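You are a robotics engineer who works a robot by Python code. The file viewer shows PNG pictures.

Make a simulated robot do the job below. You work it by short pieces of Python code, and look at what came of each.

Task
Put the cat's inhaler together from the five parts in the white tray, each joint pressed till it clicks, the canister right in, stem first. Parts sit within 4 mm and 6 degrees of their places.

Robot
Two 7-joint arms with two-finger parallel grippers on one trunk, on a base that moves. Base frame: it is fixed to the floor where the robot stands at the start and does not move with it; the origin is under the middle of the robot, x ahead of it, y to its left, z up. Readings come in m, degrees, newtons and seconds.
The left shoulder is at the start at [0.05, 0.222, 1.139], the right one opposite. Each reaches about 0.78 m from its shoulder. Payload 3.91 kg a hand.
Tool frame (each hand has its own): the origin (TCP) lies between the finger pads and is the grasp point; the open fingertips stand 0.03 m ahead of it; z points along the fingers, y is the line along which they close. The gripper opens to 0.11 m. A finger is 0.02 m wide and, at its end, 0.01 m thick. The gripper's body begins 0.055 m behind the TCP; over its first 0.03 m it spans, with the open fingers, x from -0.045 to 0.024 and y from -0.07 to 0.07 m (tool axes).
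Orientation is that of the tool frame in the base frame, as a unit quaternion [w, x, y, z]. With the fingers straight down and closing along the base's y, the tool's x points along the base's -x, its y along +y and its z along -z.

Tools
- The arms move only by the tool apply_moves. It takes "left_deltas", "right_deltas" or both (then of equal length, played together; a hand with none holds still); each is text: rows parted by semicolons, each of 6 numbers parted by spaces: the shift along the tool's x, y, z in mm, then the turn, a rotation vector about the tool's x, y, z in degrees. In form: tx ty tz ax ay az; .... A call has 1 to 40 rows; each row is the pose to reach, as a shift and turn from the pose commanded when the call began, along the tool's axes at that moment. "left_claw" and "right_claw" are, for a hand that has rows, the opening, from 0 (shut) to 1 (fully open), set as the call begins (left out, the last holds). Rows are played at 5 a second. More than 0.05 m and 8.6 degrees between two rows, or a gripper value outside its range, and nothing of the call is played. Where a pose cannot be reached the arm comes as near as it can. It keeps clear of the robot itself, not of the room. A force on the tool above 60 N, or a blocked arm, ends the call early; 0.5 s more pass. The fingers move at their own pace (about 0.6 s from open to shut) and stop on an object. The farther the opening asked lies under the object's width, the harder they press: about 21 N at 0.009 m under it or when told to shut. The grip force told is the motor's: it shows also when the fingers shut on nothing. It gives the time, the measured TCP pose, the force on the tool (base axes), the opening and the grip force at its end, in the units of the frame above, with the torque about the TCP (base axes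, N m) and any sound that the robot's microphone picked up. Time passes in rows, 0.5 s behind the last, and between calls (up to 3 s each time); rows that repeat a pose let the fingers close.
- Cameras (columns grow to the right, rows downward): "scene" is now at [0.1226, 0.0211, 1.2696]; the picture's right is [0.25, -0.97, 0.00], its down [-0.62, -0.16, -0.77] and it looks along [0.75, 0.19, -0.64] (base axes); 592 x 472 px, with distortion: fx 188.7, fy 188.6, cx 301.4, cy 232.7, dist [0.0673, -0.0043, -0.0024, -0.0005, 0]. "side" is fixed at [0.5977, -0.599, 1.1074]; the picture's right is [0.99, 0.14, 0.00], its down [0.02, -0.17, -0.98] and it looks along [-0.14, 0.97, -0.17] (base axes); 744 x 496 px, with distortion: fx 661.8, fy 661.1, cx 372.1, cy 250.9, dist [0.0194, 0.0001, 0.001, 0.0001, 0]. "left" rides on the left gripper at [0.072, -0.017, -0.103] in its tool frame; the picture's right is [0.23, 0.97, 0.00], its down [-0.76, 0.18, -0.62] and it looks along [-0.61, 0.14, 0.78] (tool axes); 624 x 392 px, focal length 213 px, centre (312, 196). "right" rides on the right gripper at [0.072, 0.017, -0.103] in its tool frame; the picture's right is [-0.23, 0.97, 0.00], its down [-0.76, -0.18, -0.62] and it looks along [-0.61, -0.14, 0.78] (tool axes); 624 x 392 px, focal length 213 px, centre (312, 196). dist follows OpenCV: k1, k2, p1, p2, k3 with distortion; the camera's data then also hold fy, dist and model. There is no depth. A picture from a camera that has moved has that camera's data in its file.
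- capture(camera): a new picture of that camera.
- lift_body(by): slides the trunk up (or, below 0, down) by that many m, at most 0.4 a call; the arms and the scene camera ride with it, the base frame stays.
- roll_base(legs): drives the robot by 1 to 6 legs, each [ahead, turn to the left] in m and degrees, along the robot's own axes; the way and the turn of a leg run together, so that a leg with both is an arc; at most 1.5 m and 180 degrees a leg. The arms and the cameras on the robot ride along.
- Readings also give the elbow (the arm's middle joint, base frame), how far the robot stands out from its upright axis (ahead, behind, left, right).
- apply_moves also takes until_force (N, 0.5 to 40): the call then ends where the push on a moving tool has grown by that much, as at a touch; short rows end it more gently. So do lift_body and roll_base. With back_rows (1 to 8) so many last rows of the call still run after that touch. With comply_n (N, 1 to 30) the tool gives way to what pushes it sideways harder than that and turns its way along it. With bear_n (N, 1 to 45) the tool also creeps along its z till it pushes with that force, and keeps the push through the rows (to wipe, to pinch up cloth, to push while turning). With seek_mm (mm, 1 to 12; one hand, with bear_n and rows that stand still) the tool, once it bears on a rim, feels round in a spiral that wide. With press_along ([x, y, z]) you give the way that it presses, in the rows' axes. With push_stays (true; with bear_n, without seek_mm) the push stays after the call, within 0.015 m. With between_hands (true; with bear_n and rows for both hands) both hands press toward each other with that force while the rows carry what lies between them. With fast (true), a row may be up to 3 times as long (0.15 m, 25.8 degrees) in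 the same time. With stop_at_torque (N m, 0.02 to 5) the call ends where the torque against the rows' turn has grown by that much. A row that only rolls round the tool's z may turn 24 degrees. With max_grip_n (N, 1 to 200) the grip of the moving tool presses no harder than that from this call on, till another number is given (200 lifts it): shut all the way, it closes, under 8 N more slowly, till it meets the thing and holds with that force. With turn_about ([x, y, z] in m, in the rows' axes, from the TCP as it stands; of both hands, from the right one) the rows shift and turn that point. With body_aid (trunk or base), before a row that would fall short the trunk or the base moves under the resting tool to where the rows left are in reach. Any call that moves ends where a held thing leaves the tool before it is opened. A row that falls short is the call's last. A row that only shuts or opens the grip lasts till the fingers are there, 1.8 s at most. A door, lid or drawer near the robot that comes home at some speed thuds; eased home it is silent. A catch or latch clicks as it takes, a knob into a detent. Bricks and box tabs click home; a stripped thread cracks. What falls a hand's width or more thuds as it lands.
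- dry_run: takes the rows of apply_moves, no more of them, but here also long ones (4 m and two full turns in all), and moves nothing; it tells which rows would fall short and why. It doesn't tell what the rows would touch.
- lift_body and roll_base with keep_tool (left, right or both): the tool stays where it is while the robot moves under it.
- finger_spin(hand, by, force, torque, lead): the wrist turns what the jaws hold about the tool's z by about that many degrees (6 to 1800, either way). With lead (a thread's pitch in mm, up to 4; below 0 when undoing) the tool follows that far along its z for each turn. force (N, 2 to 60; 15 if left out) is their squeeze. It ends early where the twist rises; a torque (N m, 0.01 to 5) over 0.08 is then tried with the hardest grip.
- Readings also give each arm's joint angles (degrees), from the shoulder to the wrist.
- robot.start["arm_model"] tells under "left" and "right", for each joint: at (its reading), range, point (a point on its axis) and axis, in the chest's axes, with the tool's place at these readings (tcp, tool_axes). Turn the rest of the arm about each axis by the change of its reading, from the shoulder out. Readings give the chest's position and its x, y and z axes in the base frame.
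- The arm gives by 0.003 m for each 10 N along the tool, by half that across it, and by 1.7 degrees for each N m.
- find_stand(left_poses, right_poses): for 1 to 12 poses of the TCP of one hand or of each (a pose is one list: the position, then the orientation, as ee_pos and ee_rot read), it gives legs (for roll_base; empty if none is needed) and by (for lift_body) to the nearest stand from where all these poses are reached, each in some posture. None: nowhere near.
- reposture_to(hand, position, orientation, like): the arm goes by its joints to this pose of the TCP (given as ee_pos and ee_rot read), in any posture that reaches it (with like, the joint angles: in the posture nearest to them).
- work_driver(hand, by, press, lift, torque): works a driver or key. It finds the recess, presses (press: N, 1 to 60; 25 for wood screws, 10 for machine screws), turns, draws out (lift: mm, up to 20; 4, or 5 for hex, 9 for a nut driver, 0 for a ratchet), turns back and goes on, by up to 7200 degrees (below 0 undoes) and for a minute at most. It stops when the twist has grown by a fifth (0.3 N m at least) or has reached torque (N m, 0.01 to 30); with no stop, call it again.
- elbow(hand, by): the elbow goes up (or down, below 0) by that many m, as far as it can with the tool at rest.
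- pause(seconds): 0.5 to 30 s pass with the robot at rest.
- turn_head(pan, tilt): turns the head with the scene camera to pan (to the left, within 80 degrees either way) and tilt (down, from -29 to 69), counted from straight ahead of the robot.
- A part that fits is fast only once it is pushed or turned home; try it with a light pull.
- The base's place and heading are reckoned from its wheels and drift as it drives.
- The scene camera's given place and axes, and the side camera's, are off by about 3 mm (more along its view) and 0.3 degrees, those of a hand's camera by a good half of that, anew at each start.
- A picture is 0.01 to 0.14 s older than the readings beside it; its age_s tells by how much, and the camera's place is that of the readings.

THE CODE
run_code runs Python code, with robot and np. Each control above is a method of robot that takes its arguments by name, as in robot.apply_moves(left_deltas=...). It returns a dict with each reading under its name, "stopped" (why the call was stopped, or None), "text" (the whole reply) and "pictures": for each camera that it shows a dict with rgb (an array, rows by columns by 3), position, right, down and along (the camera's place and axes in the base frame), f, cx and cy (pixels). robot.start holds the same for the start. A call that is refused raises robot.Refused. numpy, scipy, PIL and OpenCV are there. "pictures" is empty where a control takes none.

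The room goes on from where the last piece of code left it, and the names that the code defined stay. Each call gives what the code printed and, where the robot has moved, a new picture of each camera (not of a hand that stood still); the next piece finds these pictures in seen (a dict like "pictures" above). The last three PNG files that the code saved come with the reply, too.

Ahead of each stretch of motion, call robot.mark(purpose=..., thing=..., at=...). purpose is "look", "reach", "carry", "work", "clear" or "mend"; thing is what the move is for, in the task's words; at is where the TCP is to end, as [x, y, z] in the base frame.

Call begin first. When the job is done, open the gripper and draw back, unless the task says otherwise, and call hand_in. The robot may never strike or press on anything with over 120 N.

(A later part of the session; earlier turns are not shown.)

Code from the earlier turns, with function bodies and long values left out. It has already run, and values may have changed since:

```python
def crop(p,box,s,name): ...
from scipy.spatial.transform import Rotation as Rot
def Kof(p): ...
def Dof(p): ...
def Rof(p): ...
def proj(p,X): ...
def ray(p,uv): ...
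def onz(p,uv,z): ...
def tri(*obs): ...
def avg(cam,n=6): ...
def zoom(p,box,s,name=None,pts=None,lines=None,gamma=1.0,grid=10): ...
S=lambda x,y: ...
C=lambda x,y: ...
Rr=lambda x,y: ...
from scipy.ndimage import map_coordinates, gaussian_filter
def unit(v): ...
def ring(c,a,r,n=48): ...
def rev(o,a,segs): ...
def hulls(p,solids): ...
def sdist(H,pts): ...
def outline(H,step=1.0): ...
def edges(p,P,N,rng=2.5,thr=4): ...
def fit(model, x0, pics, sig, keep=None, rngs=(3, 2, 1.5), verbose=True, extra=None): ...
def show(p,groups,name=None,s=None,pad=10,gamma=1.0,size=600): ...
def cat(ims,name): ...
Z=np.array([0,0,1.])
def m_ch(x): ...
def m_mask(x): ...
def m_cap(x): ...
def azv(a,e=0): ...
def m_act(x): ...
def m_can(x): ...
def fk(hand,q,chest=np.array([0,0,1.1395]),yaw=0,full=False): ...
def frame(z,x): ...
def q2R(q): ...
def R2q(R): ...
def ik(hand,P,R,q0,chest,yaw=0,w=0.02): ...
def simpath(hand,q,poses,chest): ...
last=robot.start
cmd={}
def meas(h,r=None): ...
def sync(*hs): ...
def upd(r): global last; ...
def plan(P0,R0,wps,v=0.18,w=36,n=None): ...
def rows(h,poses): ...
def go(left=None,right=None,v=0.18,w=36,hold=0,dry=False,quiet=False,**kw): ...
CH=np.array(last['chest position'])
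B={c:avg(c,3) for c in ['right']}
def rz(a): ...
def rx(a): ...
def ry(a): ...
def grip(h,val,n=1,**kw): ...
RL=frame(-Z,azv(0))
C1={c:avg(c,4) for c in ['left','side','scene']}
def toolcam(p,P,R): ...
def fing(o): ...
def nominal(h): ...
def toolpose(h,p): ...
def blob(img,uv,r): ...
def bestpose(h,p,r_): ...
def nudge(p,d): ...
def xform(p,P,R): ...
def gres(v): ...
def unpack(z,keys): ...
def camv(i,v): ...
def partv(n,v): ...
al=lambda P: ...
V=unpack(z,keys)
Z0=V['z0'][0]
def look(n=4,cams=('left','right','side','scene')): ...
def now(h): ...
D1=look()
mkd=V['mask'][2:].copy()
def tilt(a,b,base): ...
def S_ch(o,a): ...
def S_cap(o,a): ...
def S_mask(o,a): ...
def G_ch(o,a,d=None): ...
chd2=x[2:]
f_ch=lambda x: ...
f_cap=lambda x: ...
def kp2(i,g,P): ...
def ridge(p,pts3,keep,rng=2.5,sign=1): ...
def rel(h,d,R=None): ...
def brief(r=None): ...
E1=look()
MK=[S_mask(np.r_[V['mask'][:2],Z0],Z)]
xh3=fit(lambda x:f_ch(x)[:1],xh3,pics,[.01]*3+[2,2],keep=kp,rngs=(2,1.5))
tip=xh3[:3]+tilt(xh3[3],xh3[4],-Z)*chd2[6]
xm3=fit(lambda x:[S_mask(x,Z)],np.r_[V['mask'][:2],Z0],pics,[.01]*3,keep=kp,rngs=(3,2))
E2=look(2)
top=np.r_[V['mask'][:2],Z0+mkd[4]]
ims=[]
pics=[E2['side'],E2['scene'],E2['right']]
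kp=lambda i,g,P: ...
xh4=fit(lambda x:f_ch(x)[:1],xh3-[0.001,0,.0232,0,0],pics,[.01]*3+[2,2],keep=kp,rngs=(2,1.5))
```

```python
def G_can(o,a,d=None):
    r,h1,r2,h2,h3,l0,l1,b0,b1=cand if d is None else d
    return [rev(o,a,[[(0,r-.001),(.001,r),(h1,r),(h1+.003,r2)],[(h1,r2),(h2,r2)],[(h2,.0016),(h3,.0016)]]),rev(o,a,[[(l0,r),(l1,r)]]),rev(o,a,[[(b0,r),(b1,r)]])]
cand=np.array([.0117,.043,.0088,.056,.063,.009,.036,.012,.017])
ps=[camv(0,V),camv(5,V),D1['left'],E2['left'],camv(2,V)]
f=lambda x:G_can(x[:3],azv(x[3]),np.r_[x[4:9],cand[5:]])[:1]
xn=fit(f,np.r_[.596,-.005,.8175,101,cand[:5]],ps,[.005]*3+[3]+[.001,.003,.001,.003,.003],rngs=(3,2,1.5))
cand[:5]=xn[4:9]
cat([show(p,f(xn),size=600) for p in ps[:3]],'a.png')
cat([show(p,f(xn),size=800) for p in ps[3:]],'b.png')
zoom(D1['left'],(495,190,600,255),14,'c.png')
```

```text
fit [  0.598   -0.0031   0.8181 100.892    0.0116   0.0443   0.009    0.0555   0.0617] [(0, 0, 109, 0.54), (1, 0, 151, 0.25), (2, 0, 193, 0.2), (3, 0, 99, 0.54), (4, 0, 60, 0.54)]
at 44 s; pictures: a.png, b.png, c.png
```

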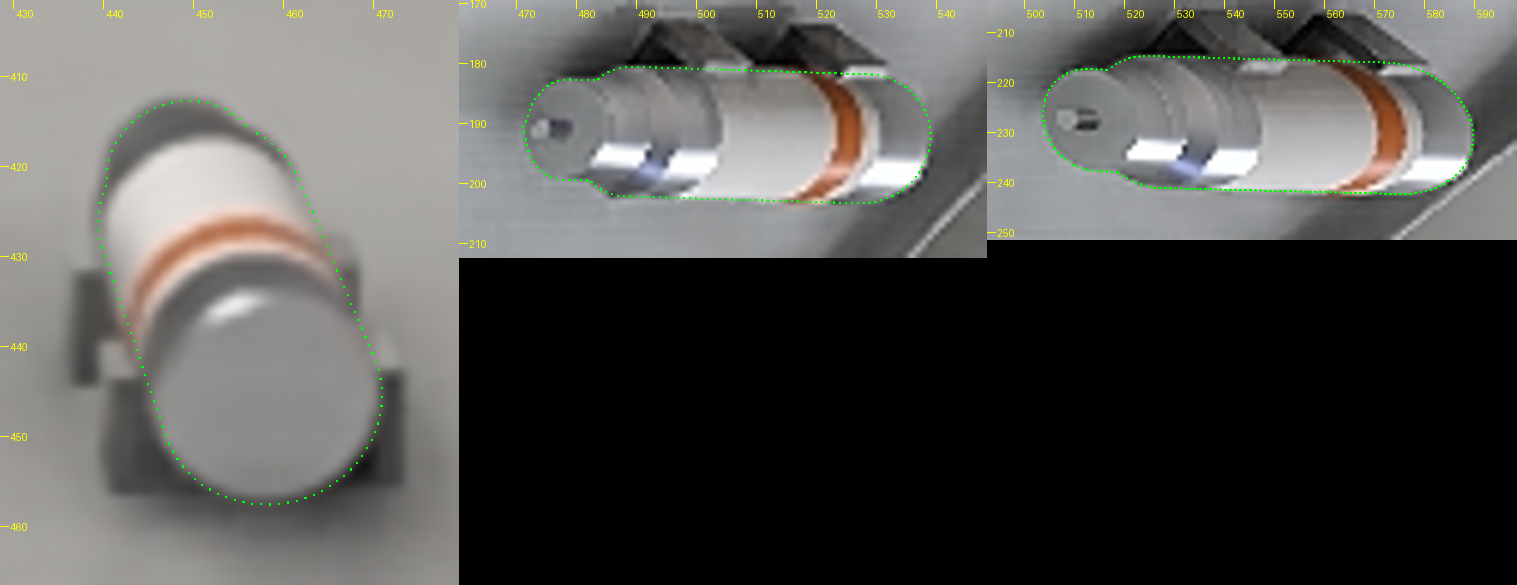

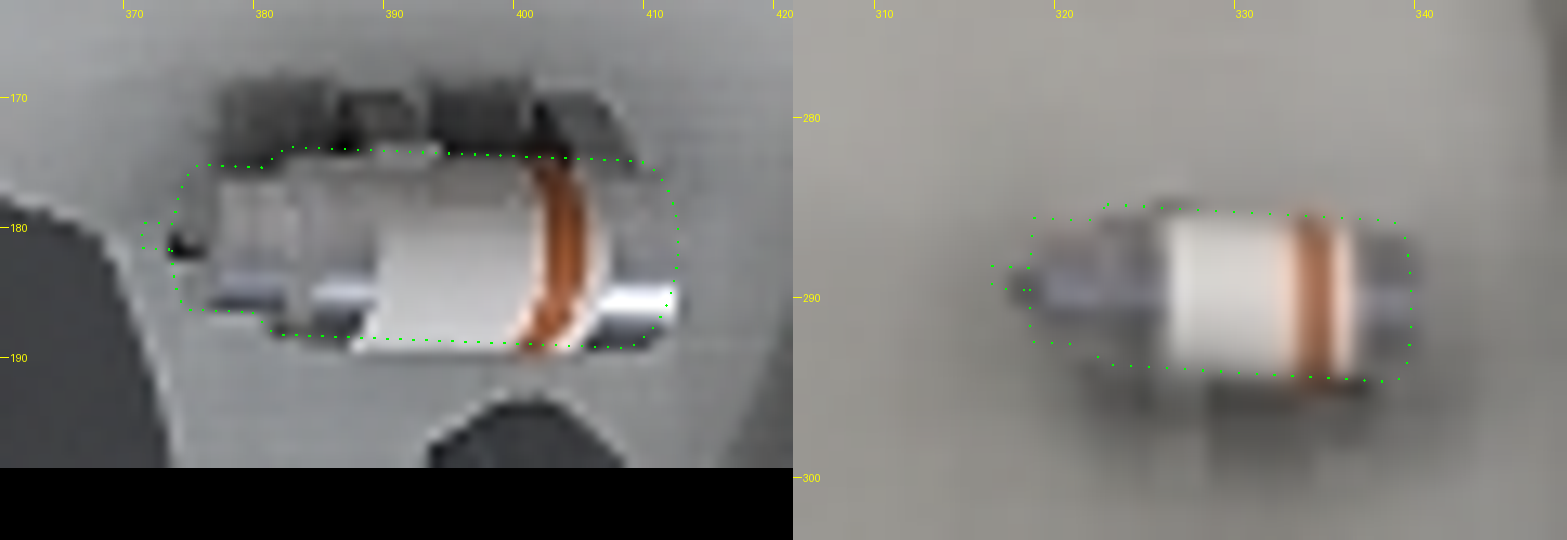

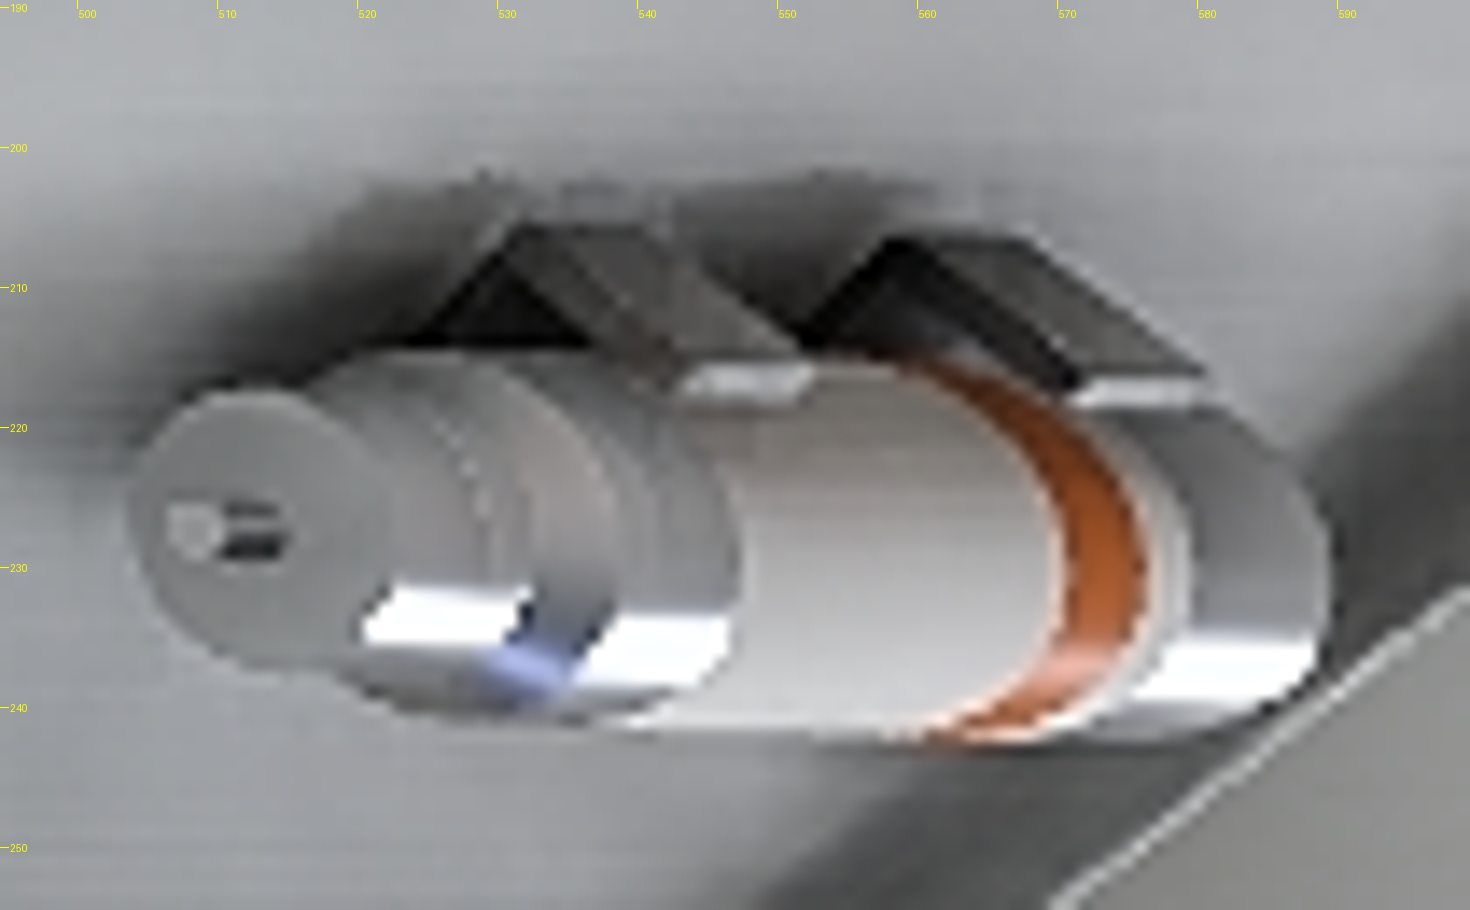

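```python
o=xn[:3]; sv=azv(xn[3]); nv=azv(xn[3]-90)
def onplane(p,uv,pt,n):
    d=ray(p,uv); return p['position']+d*((pt-p['position'])@n)/(d@n)
loc=lambda P:(np.array([(P-o)@sv,(P-o)@nv,P[2]-o[2]])*1000).round(1)
for uv in [(560.5,206.3),(568,206.5),(572.5,216.3),(580.7,216.3),(533.5,205.5),(540.5,205.5),(545,215.3),(552.8,215.3)]:
    print(uv,loc(onplane(D1['left'],uv,o+nv*.0155,nv)))
print(loc(tri((D1['left'],(580.7,216.3)),(camv(0,V),(473.5,442.5)),(camv(5,V),(531.7,180.3)))[0]))
print(loc(tri((D1['left'],(568,206.5)),(camv(0,V),(473.3,455.3)),(camv(5,V),(523,173.3)))[0]))
print('stem tip',loc(onplane(D1['left'],(508.3,227.3),o,Z)),'label',loc(onplane(D1['left'],(579.6,231),o+Z*.0112,Z)),loc(onplane(D1['left'],(547.5,229),o+Z*.0112,Z)))
cat([zoom(E2['left'],(360,62,432,134),11,gamma=.5),zoom(C1['left'],(505,0,580,50),10,gamma=.35)],'a.png')
zoom(B['right'],(555,135,624,235),9,'b.png',gamma=.5)
```

```text
(560.5, 206.3) [ 12.3  15.5 -12.7]
(568, 206.5) [  5.4  15.5 -12.7]
(572.5, 216.3) [13.9 15.5  0.1]
(580.7, 216.3) [ 6.5 15.5 -0.2]
(533.5, 205.5) [ 37.1  15.5 -12.8]
(540.5, 205.5) [ 30.4  15.5 -13. ]
(545, 215.3) [37.6 15.5 -0.2]
(552.8, 215.3) [30.6 15.5 -0.4]
[ 7.2 15.7  0.1]
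[  6.4  15.8 -12.6]
stem tip [59.8  0.1  0. ] label [13.8  9.4 11.2] [42.  10.8 11.2]
at 44 s; pictures: a.png, b.png
```

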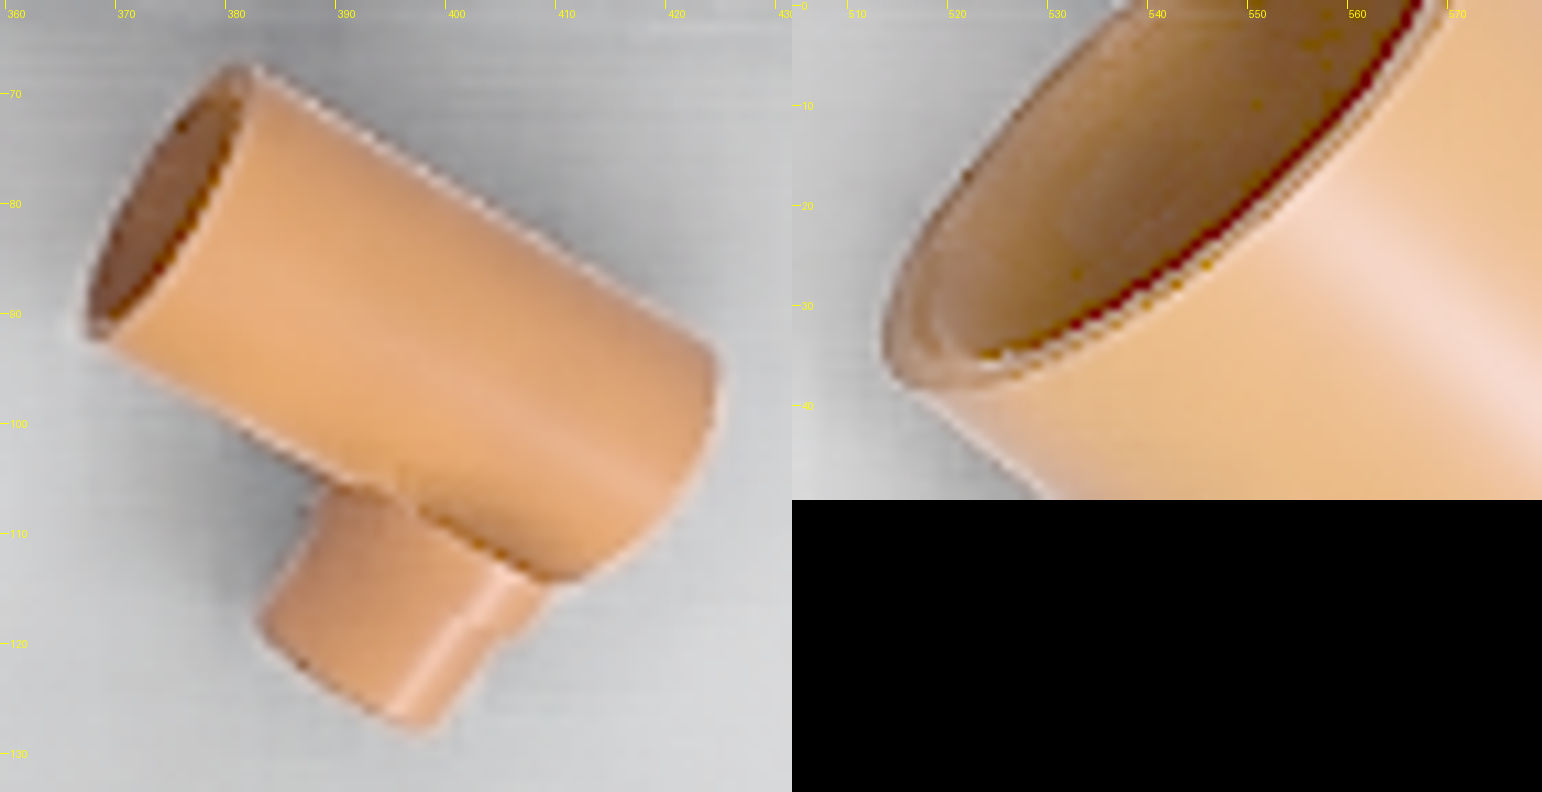

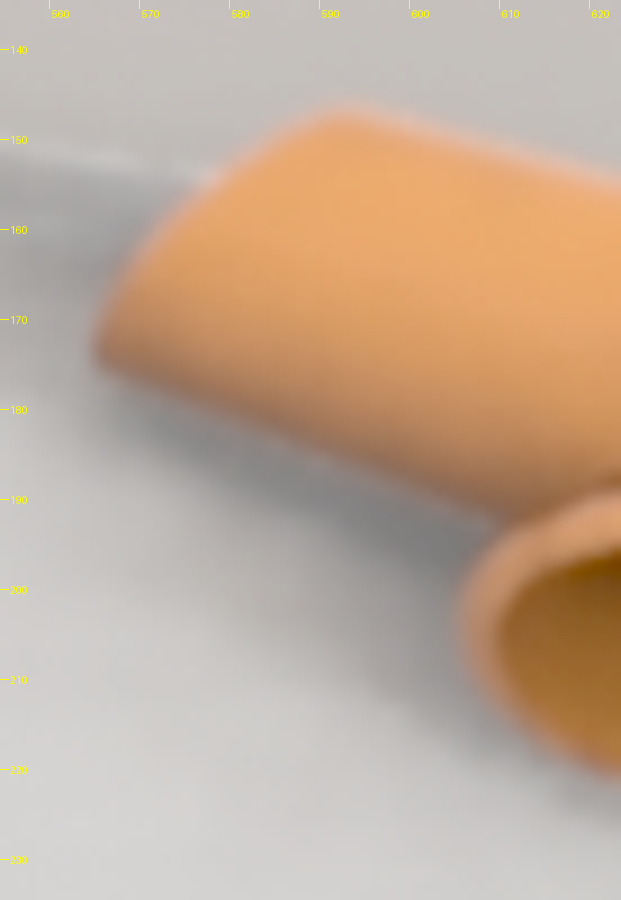

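```python
cmd['left']=(np.array([.6845,.1804,1.0024]),RL)
Ps=np.array([.555,.205,1.0024])
robot.mark(purpose='carry',thing='chamber with cap and mask, clear of the actuator',at=Ps.tolist())
r=go(left=[([.68,.181,1.025],RL),(Ps+[.008,0,.022],RL),(Ps+[0,0,.005],RL)],v=.10,quiet=True); brief()
F1=look(2); zoom(F1['side'],(380,230,500,410),5,'a.png')
```

```text
left meas-aim mm [ 0.4  1.2 -0.2] deg [0.11 0.11 0.23] stopped None
time_s: 47.7
left_ee_pos: [0.5554, 0.2062, 1.0072]
left_contact_force: [0.4, 0.7, -0.7]
left_moment: [0.03, 0.01, 0.02]
left_opening: 0.0329
left_finger_force: 21.3
right_ee_pos: [0.5874, 0.0901, 0.9504]
right_contact_force: [-0.5, -0.2, 1.4]
right_moment: [0.0, 0.01, -0.01]
right_opening: 0.0984
right_finger_force: 0.0
at 48 s; pictures: scene, left, side, a.png
```

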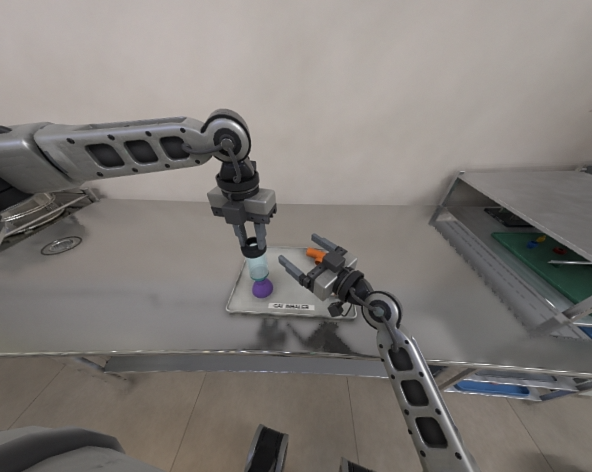

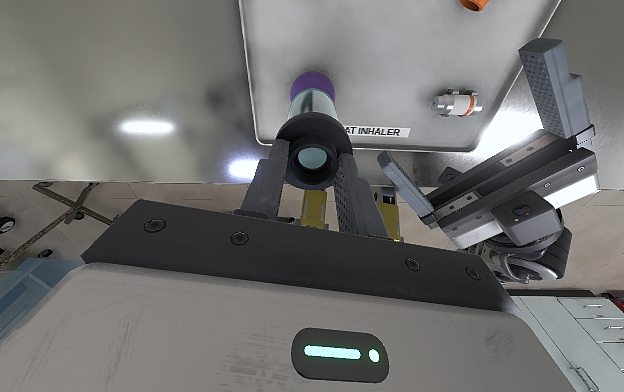

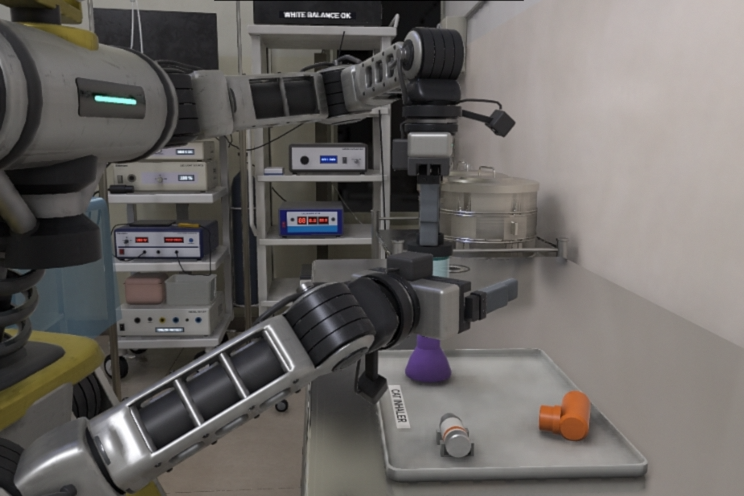

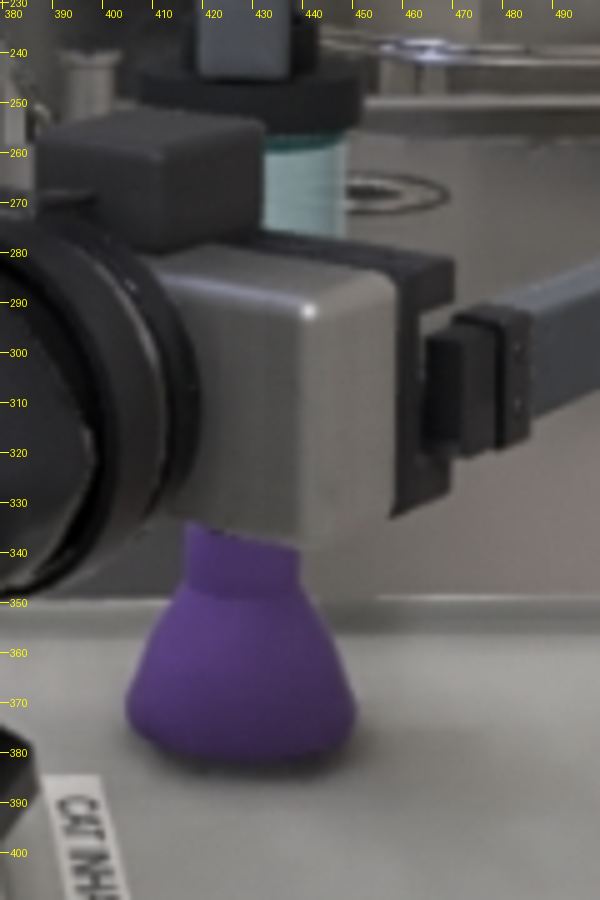

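```python
r=go(left=[rel('left',[0,0,-.0065])],v=.01,until_force=3,quiet=True); brief()
if r['stopped']: cmd['left']=(np.r_[Ps[:2],now('left')[0][2]],RL)
robot.mark(purpose='clear',thing='let go of the standing chamber',at=(Ps+[0,0,.04]).tolist())
r=upd(robot.apply_moves(left_deltas='0 0 0 0 0 0',left_claw=0.5)); brief()
F2=look(2)
zoom(F2['left'],(250,60,380,200),7,'a.png',gamma=.6)
ad=V['act']; bv=azv(ad[2]); oa=np.r_[ad[:2],Z0+ad[4]]
RA=frame(-Z,bv); PA=oa+bv*.0275; PA[2]=Z0+.0325
RC=frame(-Z,sv); PC=o+sv*(-.0047); PC[2]=Z0+.0325
R0=cmd['right'][1]; rv=Rot.from_matrix(RC@R0.T).as_rotvec(); rv=rv*(1-2*np.pi/np.linalg.norm(rv)); print(np.degrees(np.linalg.norm(rv)))
Rt=lambda t:Rot.from_rotvec(rv*t).as_matrix()@R0
wpR=[([.58,.03,.96],Rt(.2)),([.585,-.005,.95],Rt(.6)),(PC+[0,0,.035],RC)]
for t in np.linspace(0,1,6): print(Rt(t)[:,2].round(2),Rt(t)[:,0].round(2))
wpL=[rel('left',[.002,0,.035]),([.67,.16,1.03],frame(-Z,azv(30))),(PA+[0,0,.035],RA)]
simpath('right',last['right_joint angles'],[('w',*x) for x in wpR],CH)
simpath('left',last['left_joint angles'],[('w',*x) for x in wpL],CH)
PL=go(left=wpL,right=wpR,dry=True)
```

```text
left meas-aim mm [ 0.3 -0.5  2. ] deg [0.11 0.   0.23] stopped stopped in row 7 (left hand): the force on the tool changed by as much as was asked; the commanded pose now lies on the row's line, as far along as the tool got
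time_s: 49.8
left_ee_pos: [0.5553, 0.2045, 1.0029]
left_contact_force: [-0.3, -0.4, -0.6]
left_moment: [-0.01, 0.02, 0.0]
left_opening: 0.0329
left_finger_force: 21.5
right_ee_pos: [0.5874, 0.0901, 0.9504]
right_contact_force: [-0.7, -0.2, -0.1]
right_moment: [0.03, -0.01, 0.03]
right_opening: 0.0984
right_finger_force: 0.0
stopped in row 7 (left hand): the force on the tool changed by as much as was asked; the commanded pose now lies on the row's line, as far along as the tool got
time_s: 50.4
left_ee_pos: [0.5553, 0.2045, 1.0028]
left_contact_force: [0.6, 0.7, -0.3]
left_mean force: [0.1, -0.05, 0.3]
left_moment: [-0.02, 0.0, 0.02]
left_opening: 0.0548
left_finger_force: 0.1
right_ee_pos: [0.5874, 0.0901, 0.9504]
right_contact_force: [-0.1, -0.4, 0.4]
right_mean force: [0.21, -0.19, 0.31]
right_moment: [-0.01, 0.02, 0.0]
right_opening: 0.0984
right_finger_force: 0.0
209.96636405213732
[0.53 0.85 0.  ] [ 0.  0. -1.]
[0.03 1.   0.06] [ 0.5   0.04 -0.86]
[-0.44  0.89 -0.15] [ 0.8   0.31 -0.52]
[-0.63  0.57 -0.52] [ 0.73  0.67 -0.15]
[-0.46  0.22 -0.86] [0.33 0.94 0.06]
[-0.  0. -1.] [-0.19  0.98  0.  ]
right w [ 22.  18. -30.  97. -70.  56.  78.] err 0.0 elbow [ 0.33 -0.3   0.88]
right w [ 65.  16. -61.  64. -62. 100.  12.] err 0.0 elbow [ 0.48 -0.29  1.02]
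right w [ 86.  14. -99.  87. -94.  80. -27.] err 0.0 elbow [ 0.5  -0.27  1.11]
left w [110.  52. -97. 112. -76.  94.  60.] err 0.0 elbow [0.4  0.44 1.2 ]
left w [ 107.   31. -102.   80.  -75.   90.   78.] err 0.0 elbow [0.46 0.36 1.22]
left w [  88.   14. -103.   58.  -85.   77.  123.] err 0.0 elbow [0.5  0.27 1.12]
33 rows: every row is in reach
at 50 s; pictures: scene, left, side, a.png
```

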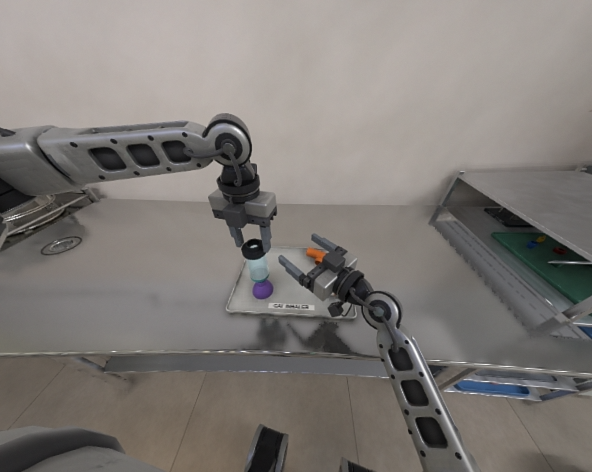

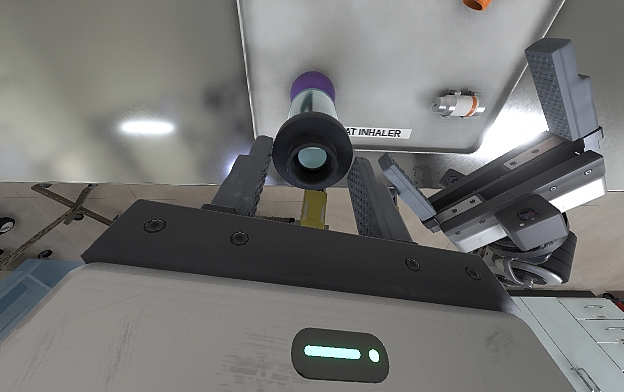

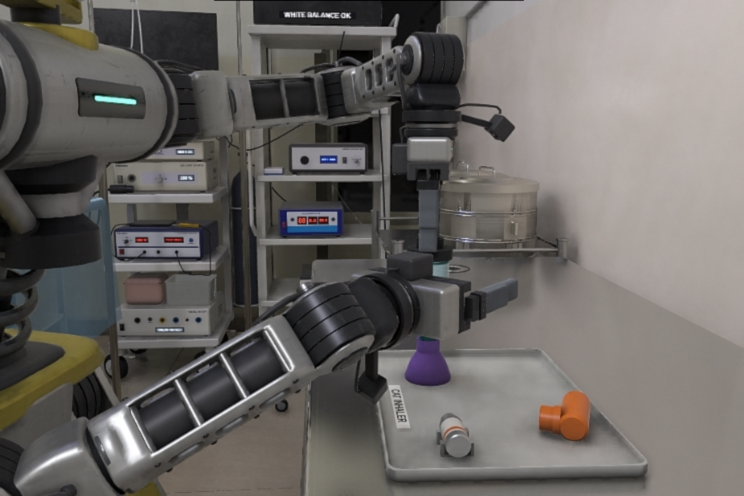

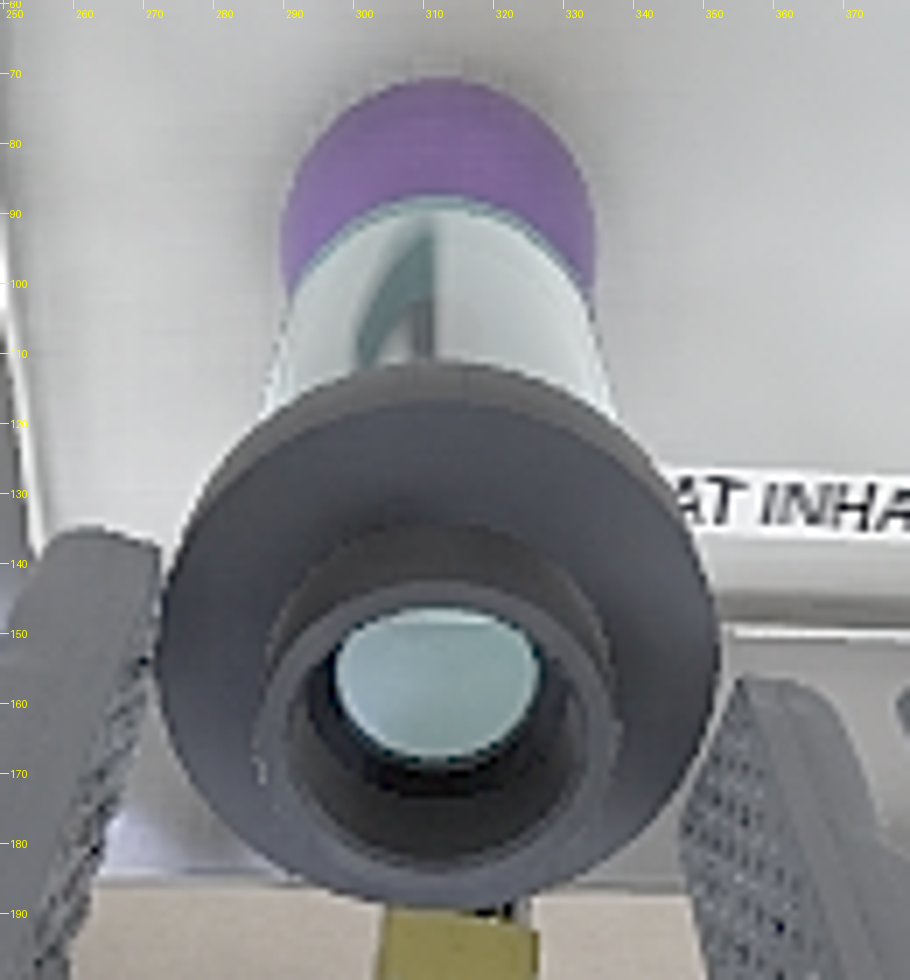

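```python
ax=unit(np.cross(R0[:,2],-Z))
R1=Rot.from_rotvec(ax*np.pi/2).as_matrix()@R0; roll=Rot.from_matrix(R1.T@RC).as_rotvec(degrees=True); print(roll)
tot=roll[2]-360
Rt=lambda t:Rot.from_rotvec(ax*np.pi/2*t).as_matrix()@R0@rz(tot*t)
wpR=[([.58,.04,.955],Rt(.2)),([.583,.01,.955],Rt(.4)),([.59,-.003,.94],Rt(.6)),([.596,-.008,.91],Rt(.8)),(PC+[0,0,.032],RC)]
wpL=[rel('left',[.001,0,.035]),([.67,.165,1.03],frame(-Z,azv(30))),(PA+[0,0,.045],RA)]
simpath('right',last['right_joint angles'],[('w',*x) for x in wpR],CH)
PL=go(left=wpL,right=wpR,w=39,dry=True)
def handpts(P,R,op=.06):
    g=np.array([[x,y,z] for x in (-.024,0,.024) for y in np.linspace(-.065,.065,9) for z in (-.055,-.08,-.105)]+[[-.045,y,z] for y in (-.02,.02) for z in (-.065,-.105)]
      +[[x,s*(op/2+.01),z] for x in (-.01,.01) for s in (-1,1) for z in np.linspace(-.055,.03,6)]+[[x,y,z] for x in (.05,.075,.1) for y in (-.035,0,.035) for z in (-.1,-.135)]
      +[[.04*np.cos(a),.04*np.sin(a),z] for a in np.linspace(0,6.28,12) for z in (-.13,-.16,-.19,-.22)])
    return P+g@R.T
from scipy.spatial.distance import cdist
stk=np.array([[.555,.205,z] for z in np.linspace(.81,.975,18)])
def clear(PL):
    n=max(len(p) for p in PL.values()); H={h:[handpts(*x) for x in PL.get(h,[cmd[h]]*n)] for h in ('left','right')}
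    print('hands',np.array([cdist(a,b).min() for a,b in zip(H['left'],H['right'])]).round(3))
    for h in PL: print(h,'stack',np.array([cdist(a,stk).min()-.028 for a in H[h]]).round(3),'low',min(a[:,2].min() for a in H[h]).round(3))
clear(PL)
```

```text
[  0.     -0.    137.108]
right w [  13.   10.  -30.  121. -140.   57.  118.] err 0.0 elbow [ 0.29 -0.26  0.86]
right w [  36.   26.  -45.  122. -134.   68.   97.] err 0.0 elbow [ 0.38 -0.34  0.93]
right w [  63.   32.  -68.  115. -120.   70.   65.] err 0.0 elbow [ 0.44 -0.36  1.03]
right w [  80.   26.  -87.  103. -105.   73.   21.] err 0.0 elbow [ 0.48 -0.33  1.09]
right w [ 85.  14. -99.  87. -94.  80. -27.] err 0.0 elbow [ 0.5  -0.27  1.11]
34 rows: every row is in reach
hands [0.035 0.042 0.052 0.065 0.077 0.089 0.101 0.099 0.096 0.089 0.086 0.088 0.093 0.098 0.101 0.105 0.109 0.115 0.116 0.114 0.097 0.084 0.076 0.065 0.06  0.052
 0.041 0.03  0.031 0.017 0.018 0.03  0.032 0.032]
left stack [0.013 0.013 0.013 0.013 0.013 0.013 0.013 0.014 0.016 0.019 0.025 0.032 0.039 0.045 0.051 0.057 0.062 0.067 0.071 0.07  0.069 0.069 0.072 0.074 0.078 0.081
 0.084 0.088 0.091 0.094 0.097 0.099 0.1   0.1  ] low 0.852
right stack [0.043 0.046 0.053 0.061 0.071 0.081 0.091 0.102 0.112 0.121 0.127 0.127 0.127 0.127 0.127 0.126 0.127 0.128 0.13  0.133 0.135 0.135 0.137 0.139 0.142 0.137
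 0.124 0.113 0.104 0.097 0.093 0.093 0.09  0.089] low 0.839
at 50 s; pictures: scene, side
```

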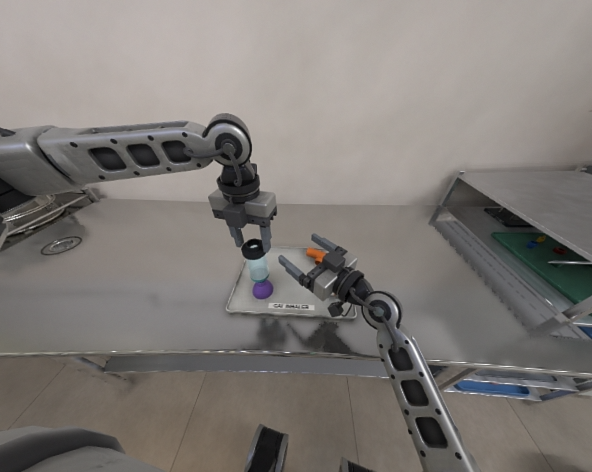

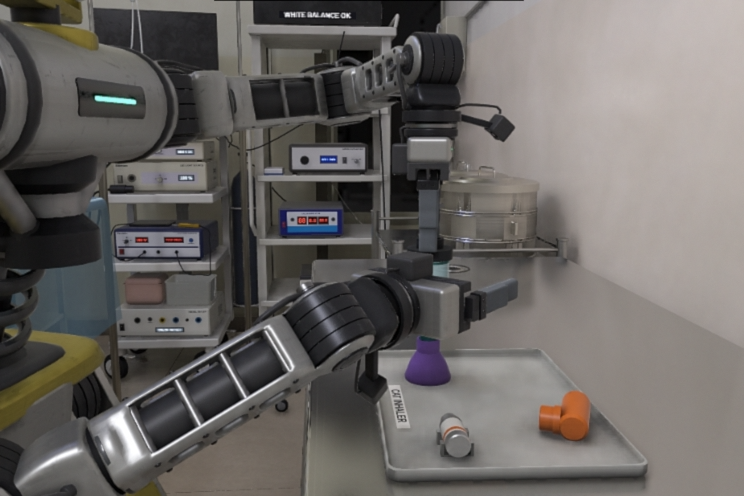

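```python
wpL=[rel('left',[.001,0,.035]),([.69,.185,1.03],frame(-Z,azv(30))),([.725,.125,.935],frame(-Z,azv(68))),(PA+[0,0,.045],RA)]
PL=go(left=wpL,right=wpR,w=39,dry=True); clear(PL)
robot.mark(purpose='reach',thing='orange actuator (left hand) and canister (right hand)',at=PA.tolist())
r=go(left=wpL,right=wpR,w=39,right_claw=0.36)
G1=look()
def S_act(o,b,m):
    rb,hb0,hb1,rm0,rm1,hm0,hm1=ad[4:]
    return rev(o,b,[[(-hb0,rb-.002),(-hb0+.002,rb),(hb1,rb)]])+rev(o,m,[[(0,rm0),(hm0,rm0)],[(hm0,rm1),(hm1,rm1)]])
def box(s0,s1,n0,n1,z0,z1): return np.array([o+sv*a+nv*b+Z*c for a in (s0,s1) for b in (n0,n1) for c in (z0,z1)])
chocks=[[box(a,a+.007,s*.0122,s*.0156,-.013,0)] for a in (.0063,.0305) for s in (-1,1)]
show(G1['left'],[S_act(oa,bv,azv(ad[2]+90))],'a.png',size=800)
show(G1['right'],G_can(o,sv)[:1]+chocks,'b.png',size=900)
```

```text
34 rows: every row is in reach
hands [0.035 0.042 0.053 0.066 0.078 0.091 0.103 0.102 0.1   0.097 0.099 0.105 0.114 0.121 0.126 0.132 0.137 0.142 0.143 0.136 0.12  0.108 0.098 0.087 0.082 0.07
 0.054 0.042 0.038 0.023 0.022 0.031 0.032 0.032]
left stack [0.013 0.013 0.013 0.014 0.014 0.015 0.017 0.02  0.025 0.031 0.039 0.049 0.057 0.064 0.071 0.076 0.08  0.084 0.086 0.084 0.082 0.082 0.084 0.087 0.09  0.092
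 0.093 0.094 0.096 0.097 0.098 0.099 0.1   0.1  ] low 0.852
right stack [0.043 0.046 0.053 0.061 0.071 0.081 0.091 0.102 0.112 0.121 0.127 0.127 0.127 0.127 0.127 0.126 0.127 0.128 0.13  0.133 0.135 0.135 0.137 0.139 0.142 0.137
 0.124 0.113 0.104 0.097 0.093 0.093 0.09  0.089] low 0.839
time_s: 57.4
left_ee_pos: [0.7181, 0.0924, 0.8818]
left_ee_rot: [-0.001, 0.77, 0.638, 0.001]
left_contact_force: [0.1, 0.5, -0.3]
left_moment: [-0.02, 0.02, 0.01]
left_opening: 0.0548
left_finger_force: 0.1
left_joint angles: [85.0, 14.4, -94.8, 58.6, -91.2, 82.5, 123.7]
left_elbow: [0.498, 0.2792, 1.1115]
right_ee_pos: [0.6029, -0.0069, 0.8751]
right_ee_rot: [0.001, 0.634, 0.773, 0.007]
right_contact_force: [0.4, 0.4, -0.7]
right_moment: [0.02, 0.0, -0.01]
right_opening: 0.0397
right_finger_force: 0.1
right_joint angles: [72.3, 13.9, -80.6, 86.8, -107.8, 93.1, -30.4]
right_elbow: [0.4907, -0.2743, 1.0529]
left joints allow a turn about the tool's z of: [290.0, -50.0]
right joints allow a turn about the tool's z of: [210.0, -140.0]
trunk travel left (down, up): [-0.381, 0.102]
robot x, y, heading: [0.1564, 0.0037, -0.2]
stands out: [0.619, 0.293, 0.342, 0.336]
chest position: [0.1582, 0.0004, 1.1378]
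chest axes: [[1.0, 0.0009, 0.0], [-0.0009, 1.0, 0.0], [0.0, 0.0, 1.0]]
head pan, tilt: [14.3, 39.5]
left meas-aim mm [ 0.6 -0.9 -0.7] deg [ 0.16 -0.02  0.21] stopped None
right meas-aim mm [4.  0.8 5.6] deg [ 0.55 -0.6   0.39] stopped None
at 57 s; pictures: scene, right, left, side, a.png, b.png
```

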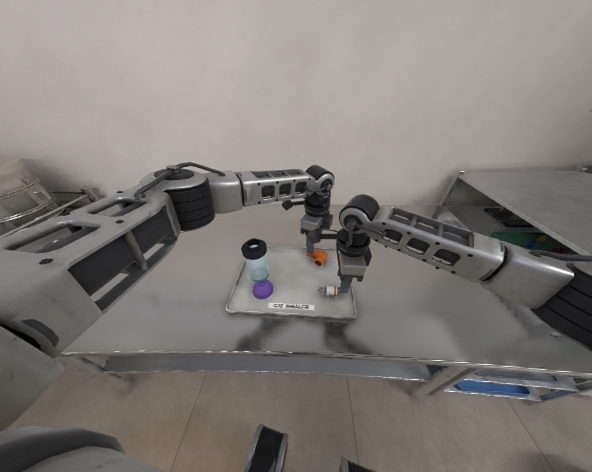

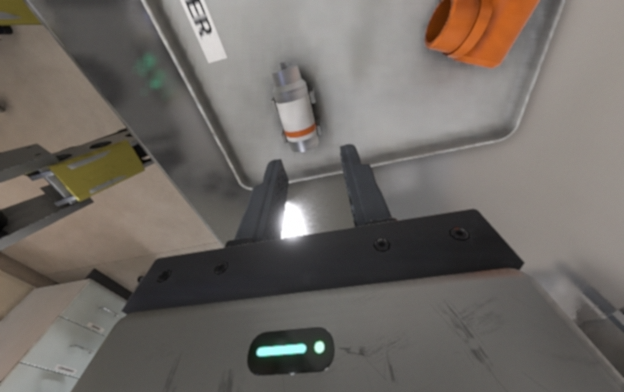

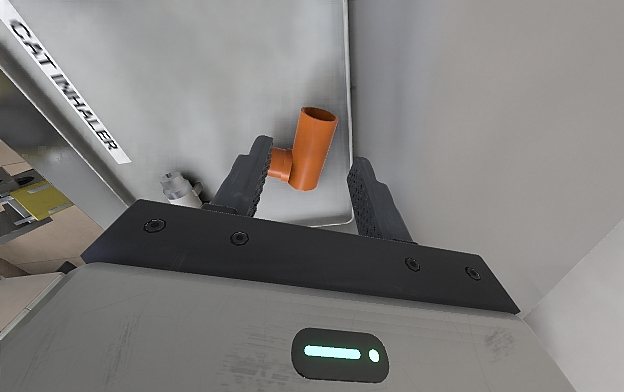

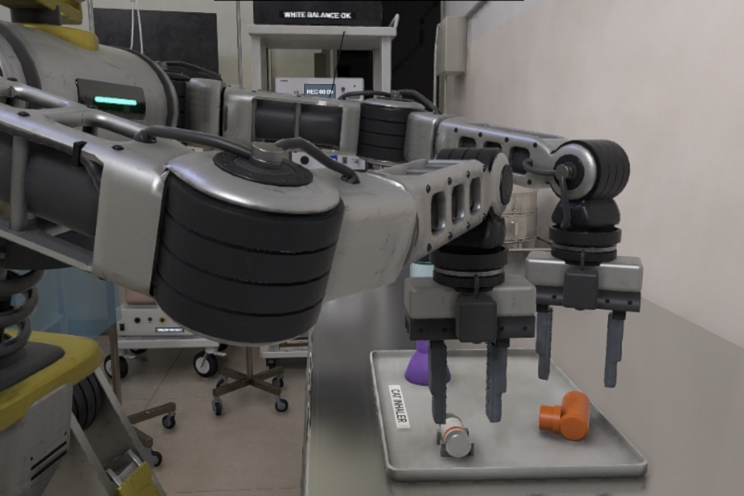

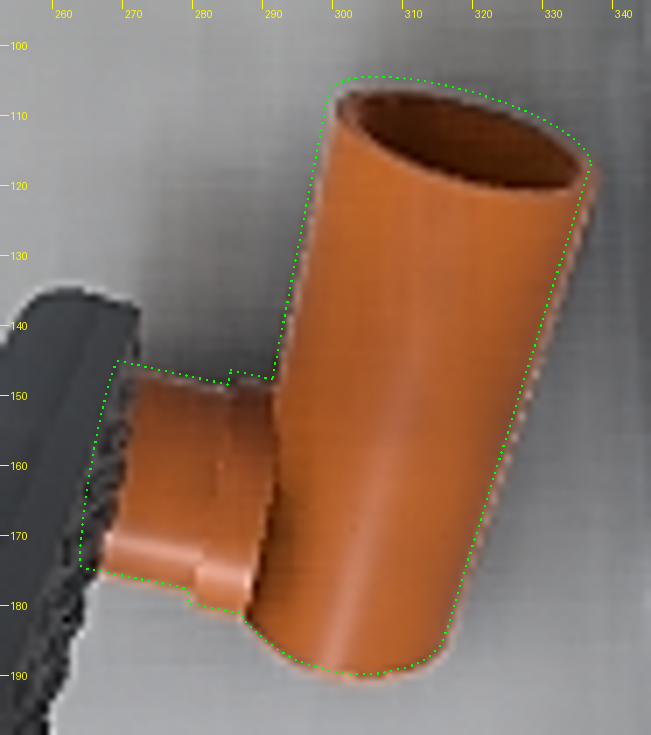

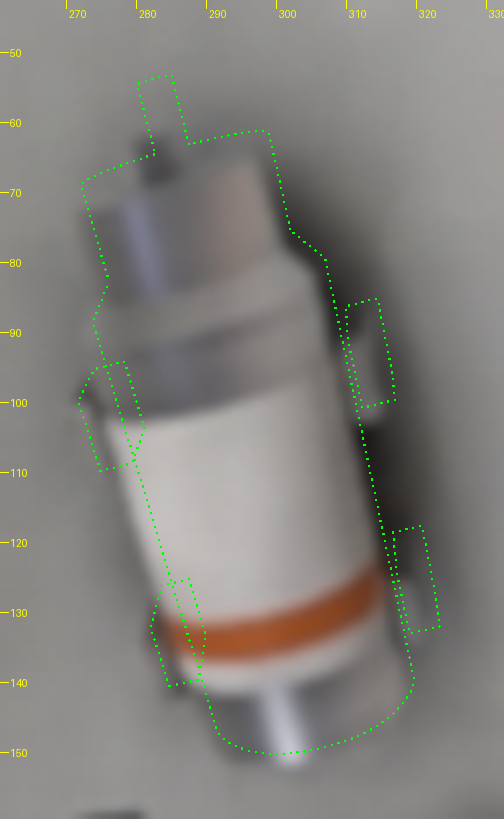

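```python
cand[4]=.060
# label / band positions from the sharp left pictures
def arc(o_,a,h,r,cam,half=55):
    v=cam['position']-(o_+a*h); v=unit(v-a*(v@a)); w=np.cross(a,v); t=np.radians(np.linspace(-half,half,25))
    return o_+a*h+r*(np.outer(np.cos(t),v)+np.outer(np.sin(t),w))
def profile(cam,o_,a,r,hs,half=35):
    img=cam['rgb'].astype(float); out=[]
    for h in hs:
        q=proj(cam,arc(o_,a,h,r,cam,half)); out.append([np.median(map_coordinates(img[...,c],[q[:,1],q[:,0]],order=1)) for c in range(3)])
    return np.array(out)
def marks(cam,o_,a,r=.0117,h0=-.004,h1=.042):
    hs=np.arange(h0,h1,.0001); pr=profile(cam,o_,a,r,hs); g=gaussian_filter(pr[:,2],3,order=1)
    from scipy.signal import find_peaks
    i,_=find_peaks(abs(g),prominence=.8); return [(round(hs[k]*1000,1),round(g[k],1)) for k in i]
for c in (camv(5,V),D1['left'],F2['left'],G1['right'],camv(0,V)): print(marks(c,o,sv))
xg=fit(lambda x:G_can([x[0],x[1],o[2]],azv(x[2]))[:1],[*(o-sv*.0015)[:2],xn[3]],[G1['right']],[.005,.005,2],rngs=(2,1.5)); print('can in s,n',loc(np.r_[xg[:2],o[2]]))
xb=fit(lambda x:[S_act([x[0],x[1],oa[2]],azv(x[2]),azv(x[2]+90))],[*oa[:2],ad[2]],[G1['left']],[.005,.005,2],keep=lambda i,g,P:P[:,0]>275); print(oa)
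# fingers in the side picture
def fingers(P,R,op): return [[P+np.array([[x,s*(op/2+y),z] for x in (-.0096,.0096) for y in (0,.0095) for z in (.006,.0295)])@R.T] for s in (-1,1)]
cat([show(G1['side'],fingers(*G1['Tright'],.0397)+G_can(o,sv)[:1],size=800),show(G1['side'],fingers(*G1['Tleft'],.0548)+[S_act(oa,bv,azv(ad[2]+90))],size=800)],'a.png')
print(G1['Tright'][0],G1['Tleft'][0])
```

```text
[(np.float64(0.4), np.float64(3.9)), (np.float64(10.0), np.float64(5.5)), (np.float64(13.0), np.float64(-8.5)), (np.float64(17.6), np.float64(8.9)), (np.float64(37.5), np.float64(-5.2)), (np.float64(40.5), np.float64(1.4))]
[(np.float64(1.1), np.float64(5.2)), (np.float64(9.8), np.float64(6.2)), (np.float64(10.9), np.float64(-1.1)), (np.float64(12.6), np.float64(-8.9)), (np.float64(17.6), np.float64(10.6)), (np.float64(37.5), np.float64(-4.1))]
[(np.float64(-0.5), np.float64(0.9)), (np.float64(6.6), np.float64(-0.8)), (np.float64(8.4), np.float64(3.5)), (np.float64(11.4), np.float64(-6.7)), (np.float64(16.2), np.float64(8.4)), (np.float64(36.5), np.float64(-4.4))]
[(np.float64(8.5), np.float64(3.4)), (np.float64(11.8), np.float64(-5.0)), (np.float64(16.0), np.float64(5.7)), (np.float64(36.1), np.float64(-3.9))]
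[(np.float64(2.6), np.float64(-1.9)), (np.float64(11.2), np.float64(2.7)), (np.float64(14.6), np.float64(-3.2)), (np.float64(19.9), np.float64(3.4)), (np.float64(39.8), np.float64(-3.0))]
fit [  0.597   -0.0047 100.9937] [(0, 0, 208, 0.43)]
can in s,n [-1.4 -1.3  0. ]
fit [ 0.7122  0.0652 77.6652] [(0, 0, 217, 0.37)]
[0.7123 0.0663 0.8193]
[ 0.6027 -0.0066  0.8752] [0.7176 0.0926 0.8818]
at 57 s; pictures: a.png
```

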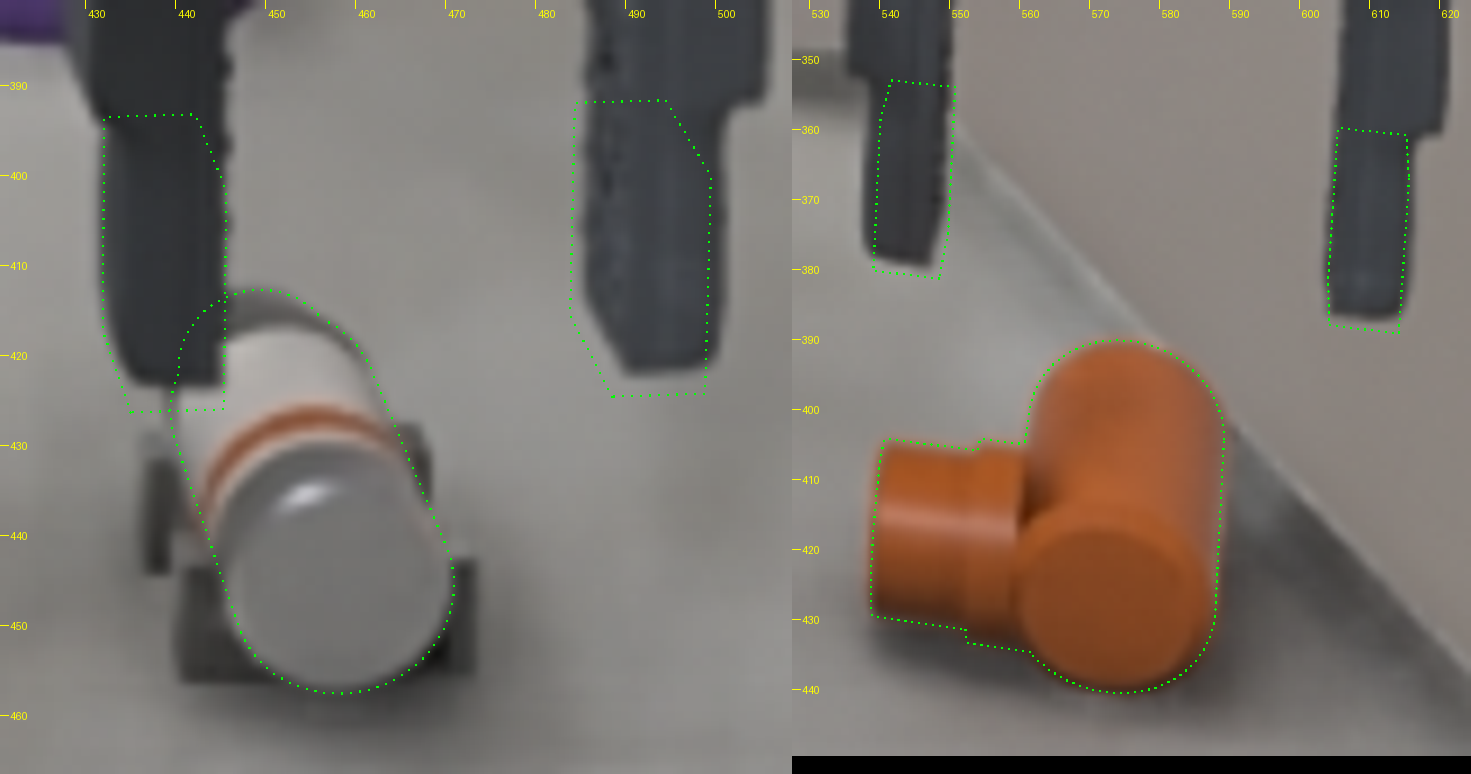

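```python
oa2=np.array([.7122,.0654,oa[2]]); bv=azv(78.2); mv=azv(168.2)
zoom(G1['left'],(295,95,375,185),11,'a.png')
p=G1['left']
for b in (.017,.027,.037):
    ms=np.arange(.015,.042,.001); q=proj(p,[oa2+bv*b-mv*m+Z*(.815-oa2[2]) for m in ms])
    print(b,[(int(round(m*1000)),int(v)) for m,v in zip(ms,map_coordinates(p['rgb'][...,1].astype(float),[q[:,1],q[:,0]],order=1))])
zoom(E2['left'],(350,45,490,135),8,'b.png')
print(tri((camv(0,V),(646,462)),(E2['left'],(481.5,66))))
```

```text
0.017 [(15, 78), (16, 111), (17, 102), (18, 104), (19, 108), (20, 107), (21, 107), (22, 110), (23, 112), (24, 114), (25, 114), (26, 114), (27, 114), (28, 115), (29, 113), (30, 114), (31, 114), (32, 115), (33, 107), (34, 103), (35, 100), (36, 87), (37, 135), (38, 188), (39, 145), (40, 66), (41, 53), (42, 60)]
0.027 [(15, 82), (16, 109), (17, 92), (18, 96), (19, 97), (20, 99), (21, 102), (22, 102), (23, 103), (24, 102), (25, 101), (26, 101), (27, 103), (28, 99), (29, 93), (30, 86), (31, 88), (32, 82), (33, 150), (34, 170), (35, 136), (36, 74), (37, 64), (38, 73), (39, 77), (40, 83), (41, 92), (42, 98)]
0.037 [(15, 84), (16, 100), (17, 80), (18, 87), (19, 89), (20, 90), (21, 87), (22, 89), (23, 97), (24, 90), (25, 82), (26, 81), (27, 76), (28, 70), (29, 148), (30, 167), (31, 140), (32, 65), (33, 67), (34, 76), (35, 79), (36, 87), (37, 96), (38, 101), (39, 107), (40, 111), (41, 112), (42, 112)]
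(array([ 0.7648, -0.0027,  0.8156]), [array([-0.5, -0. ]), array([ 0.3, -0.4])])
at 57 s; pictures: a.png, b.png
```

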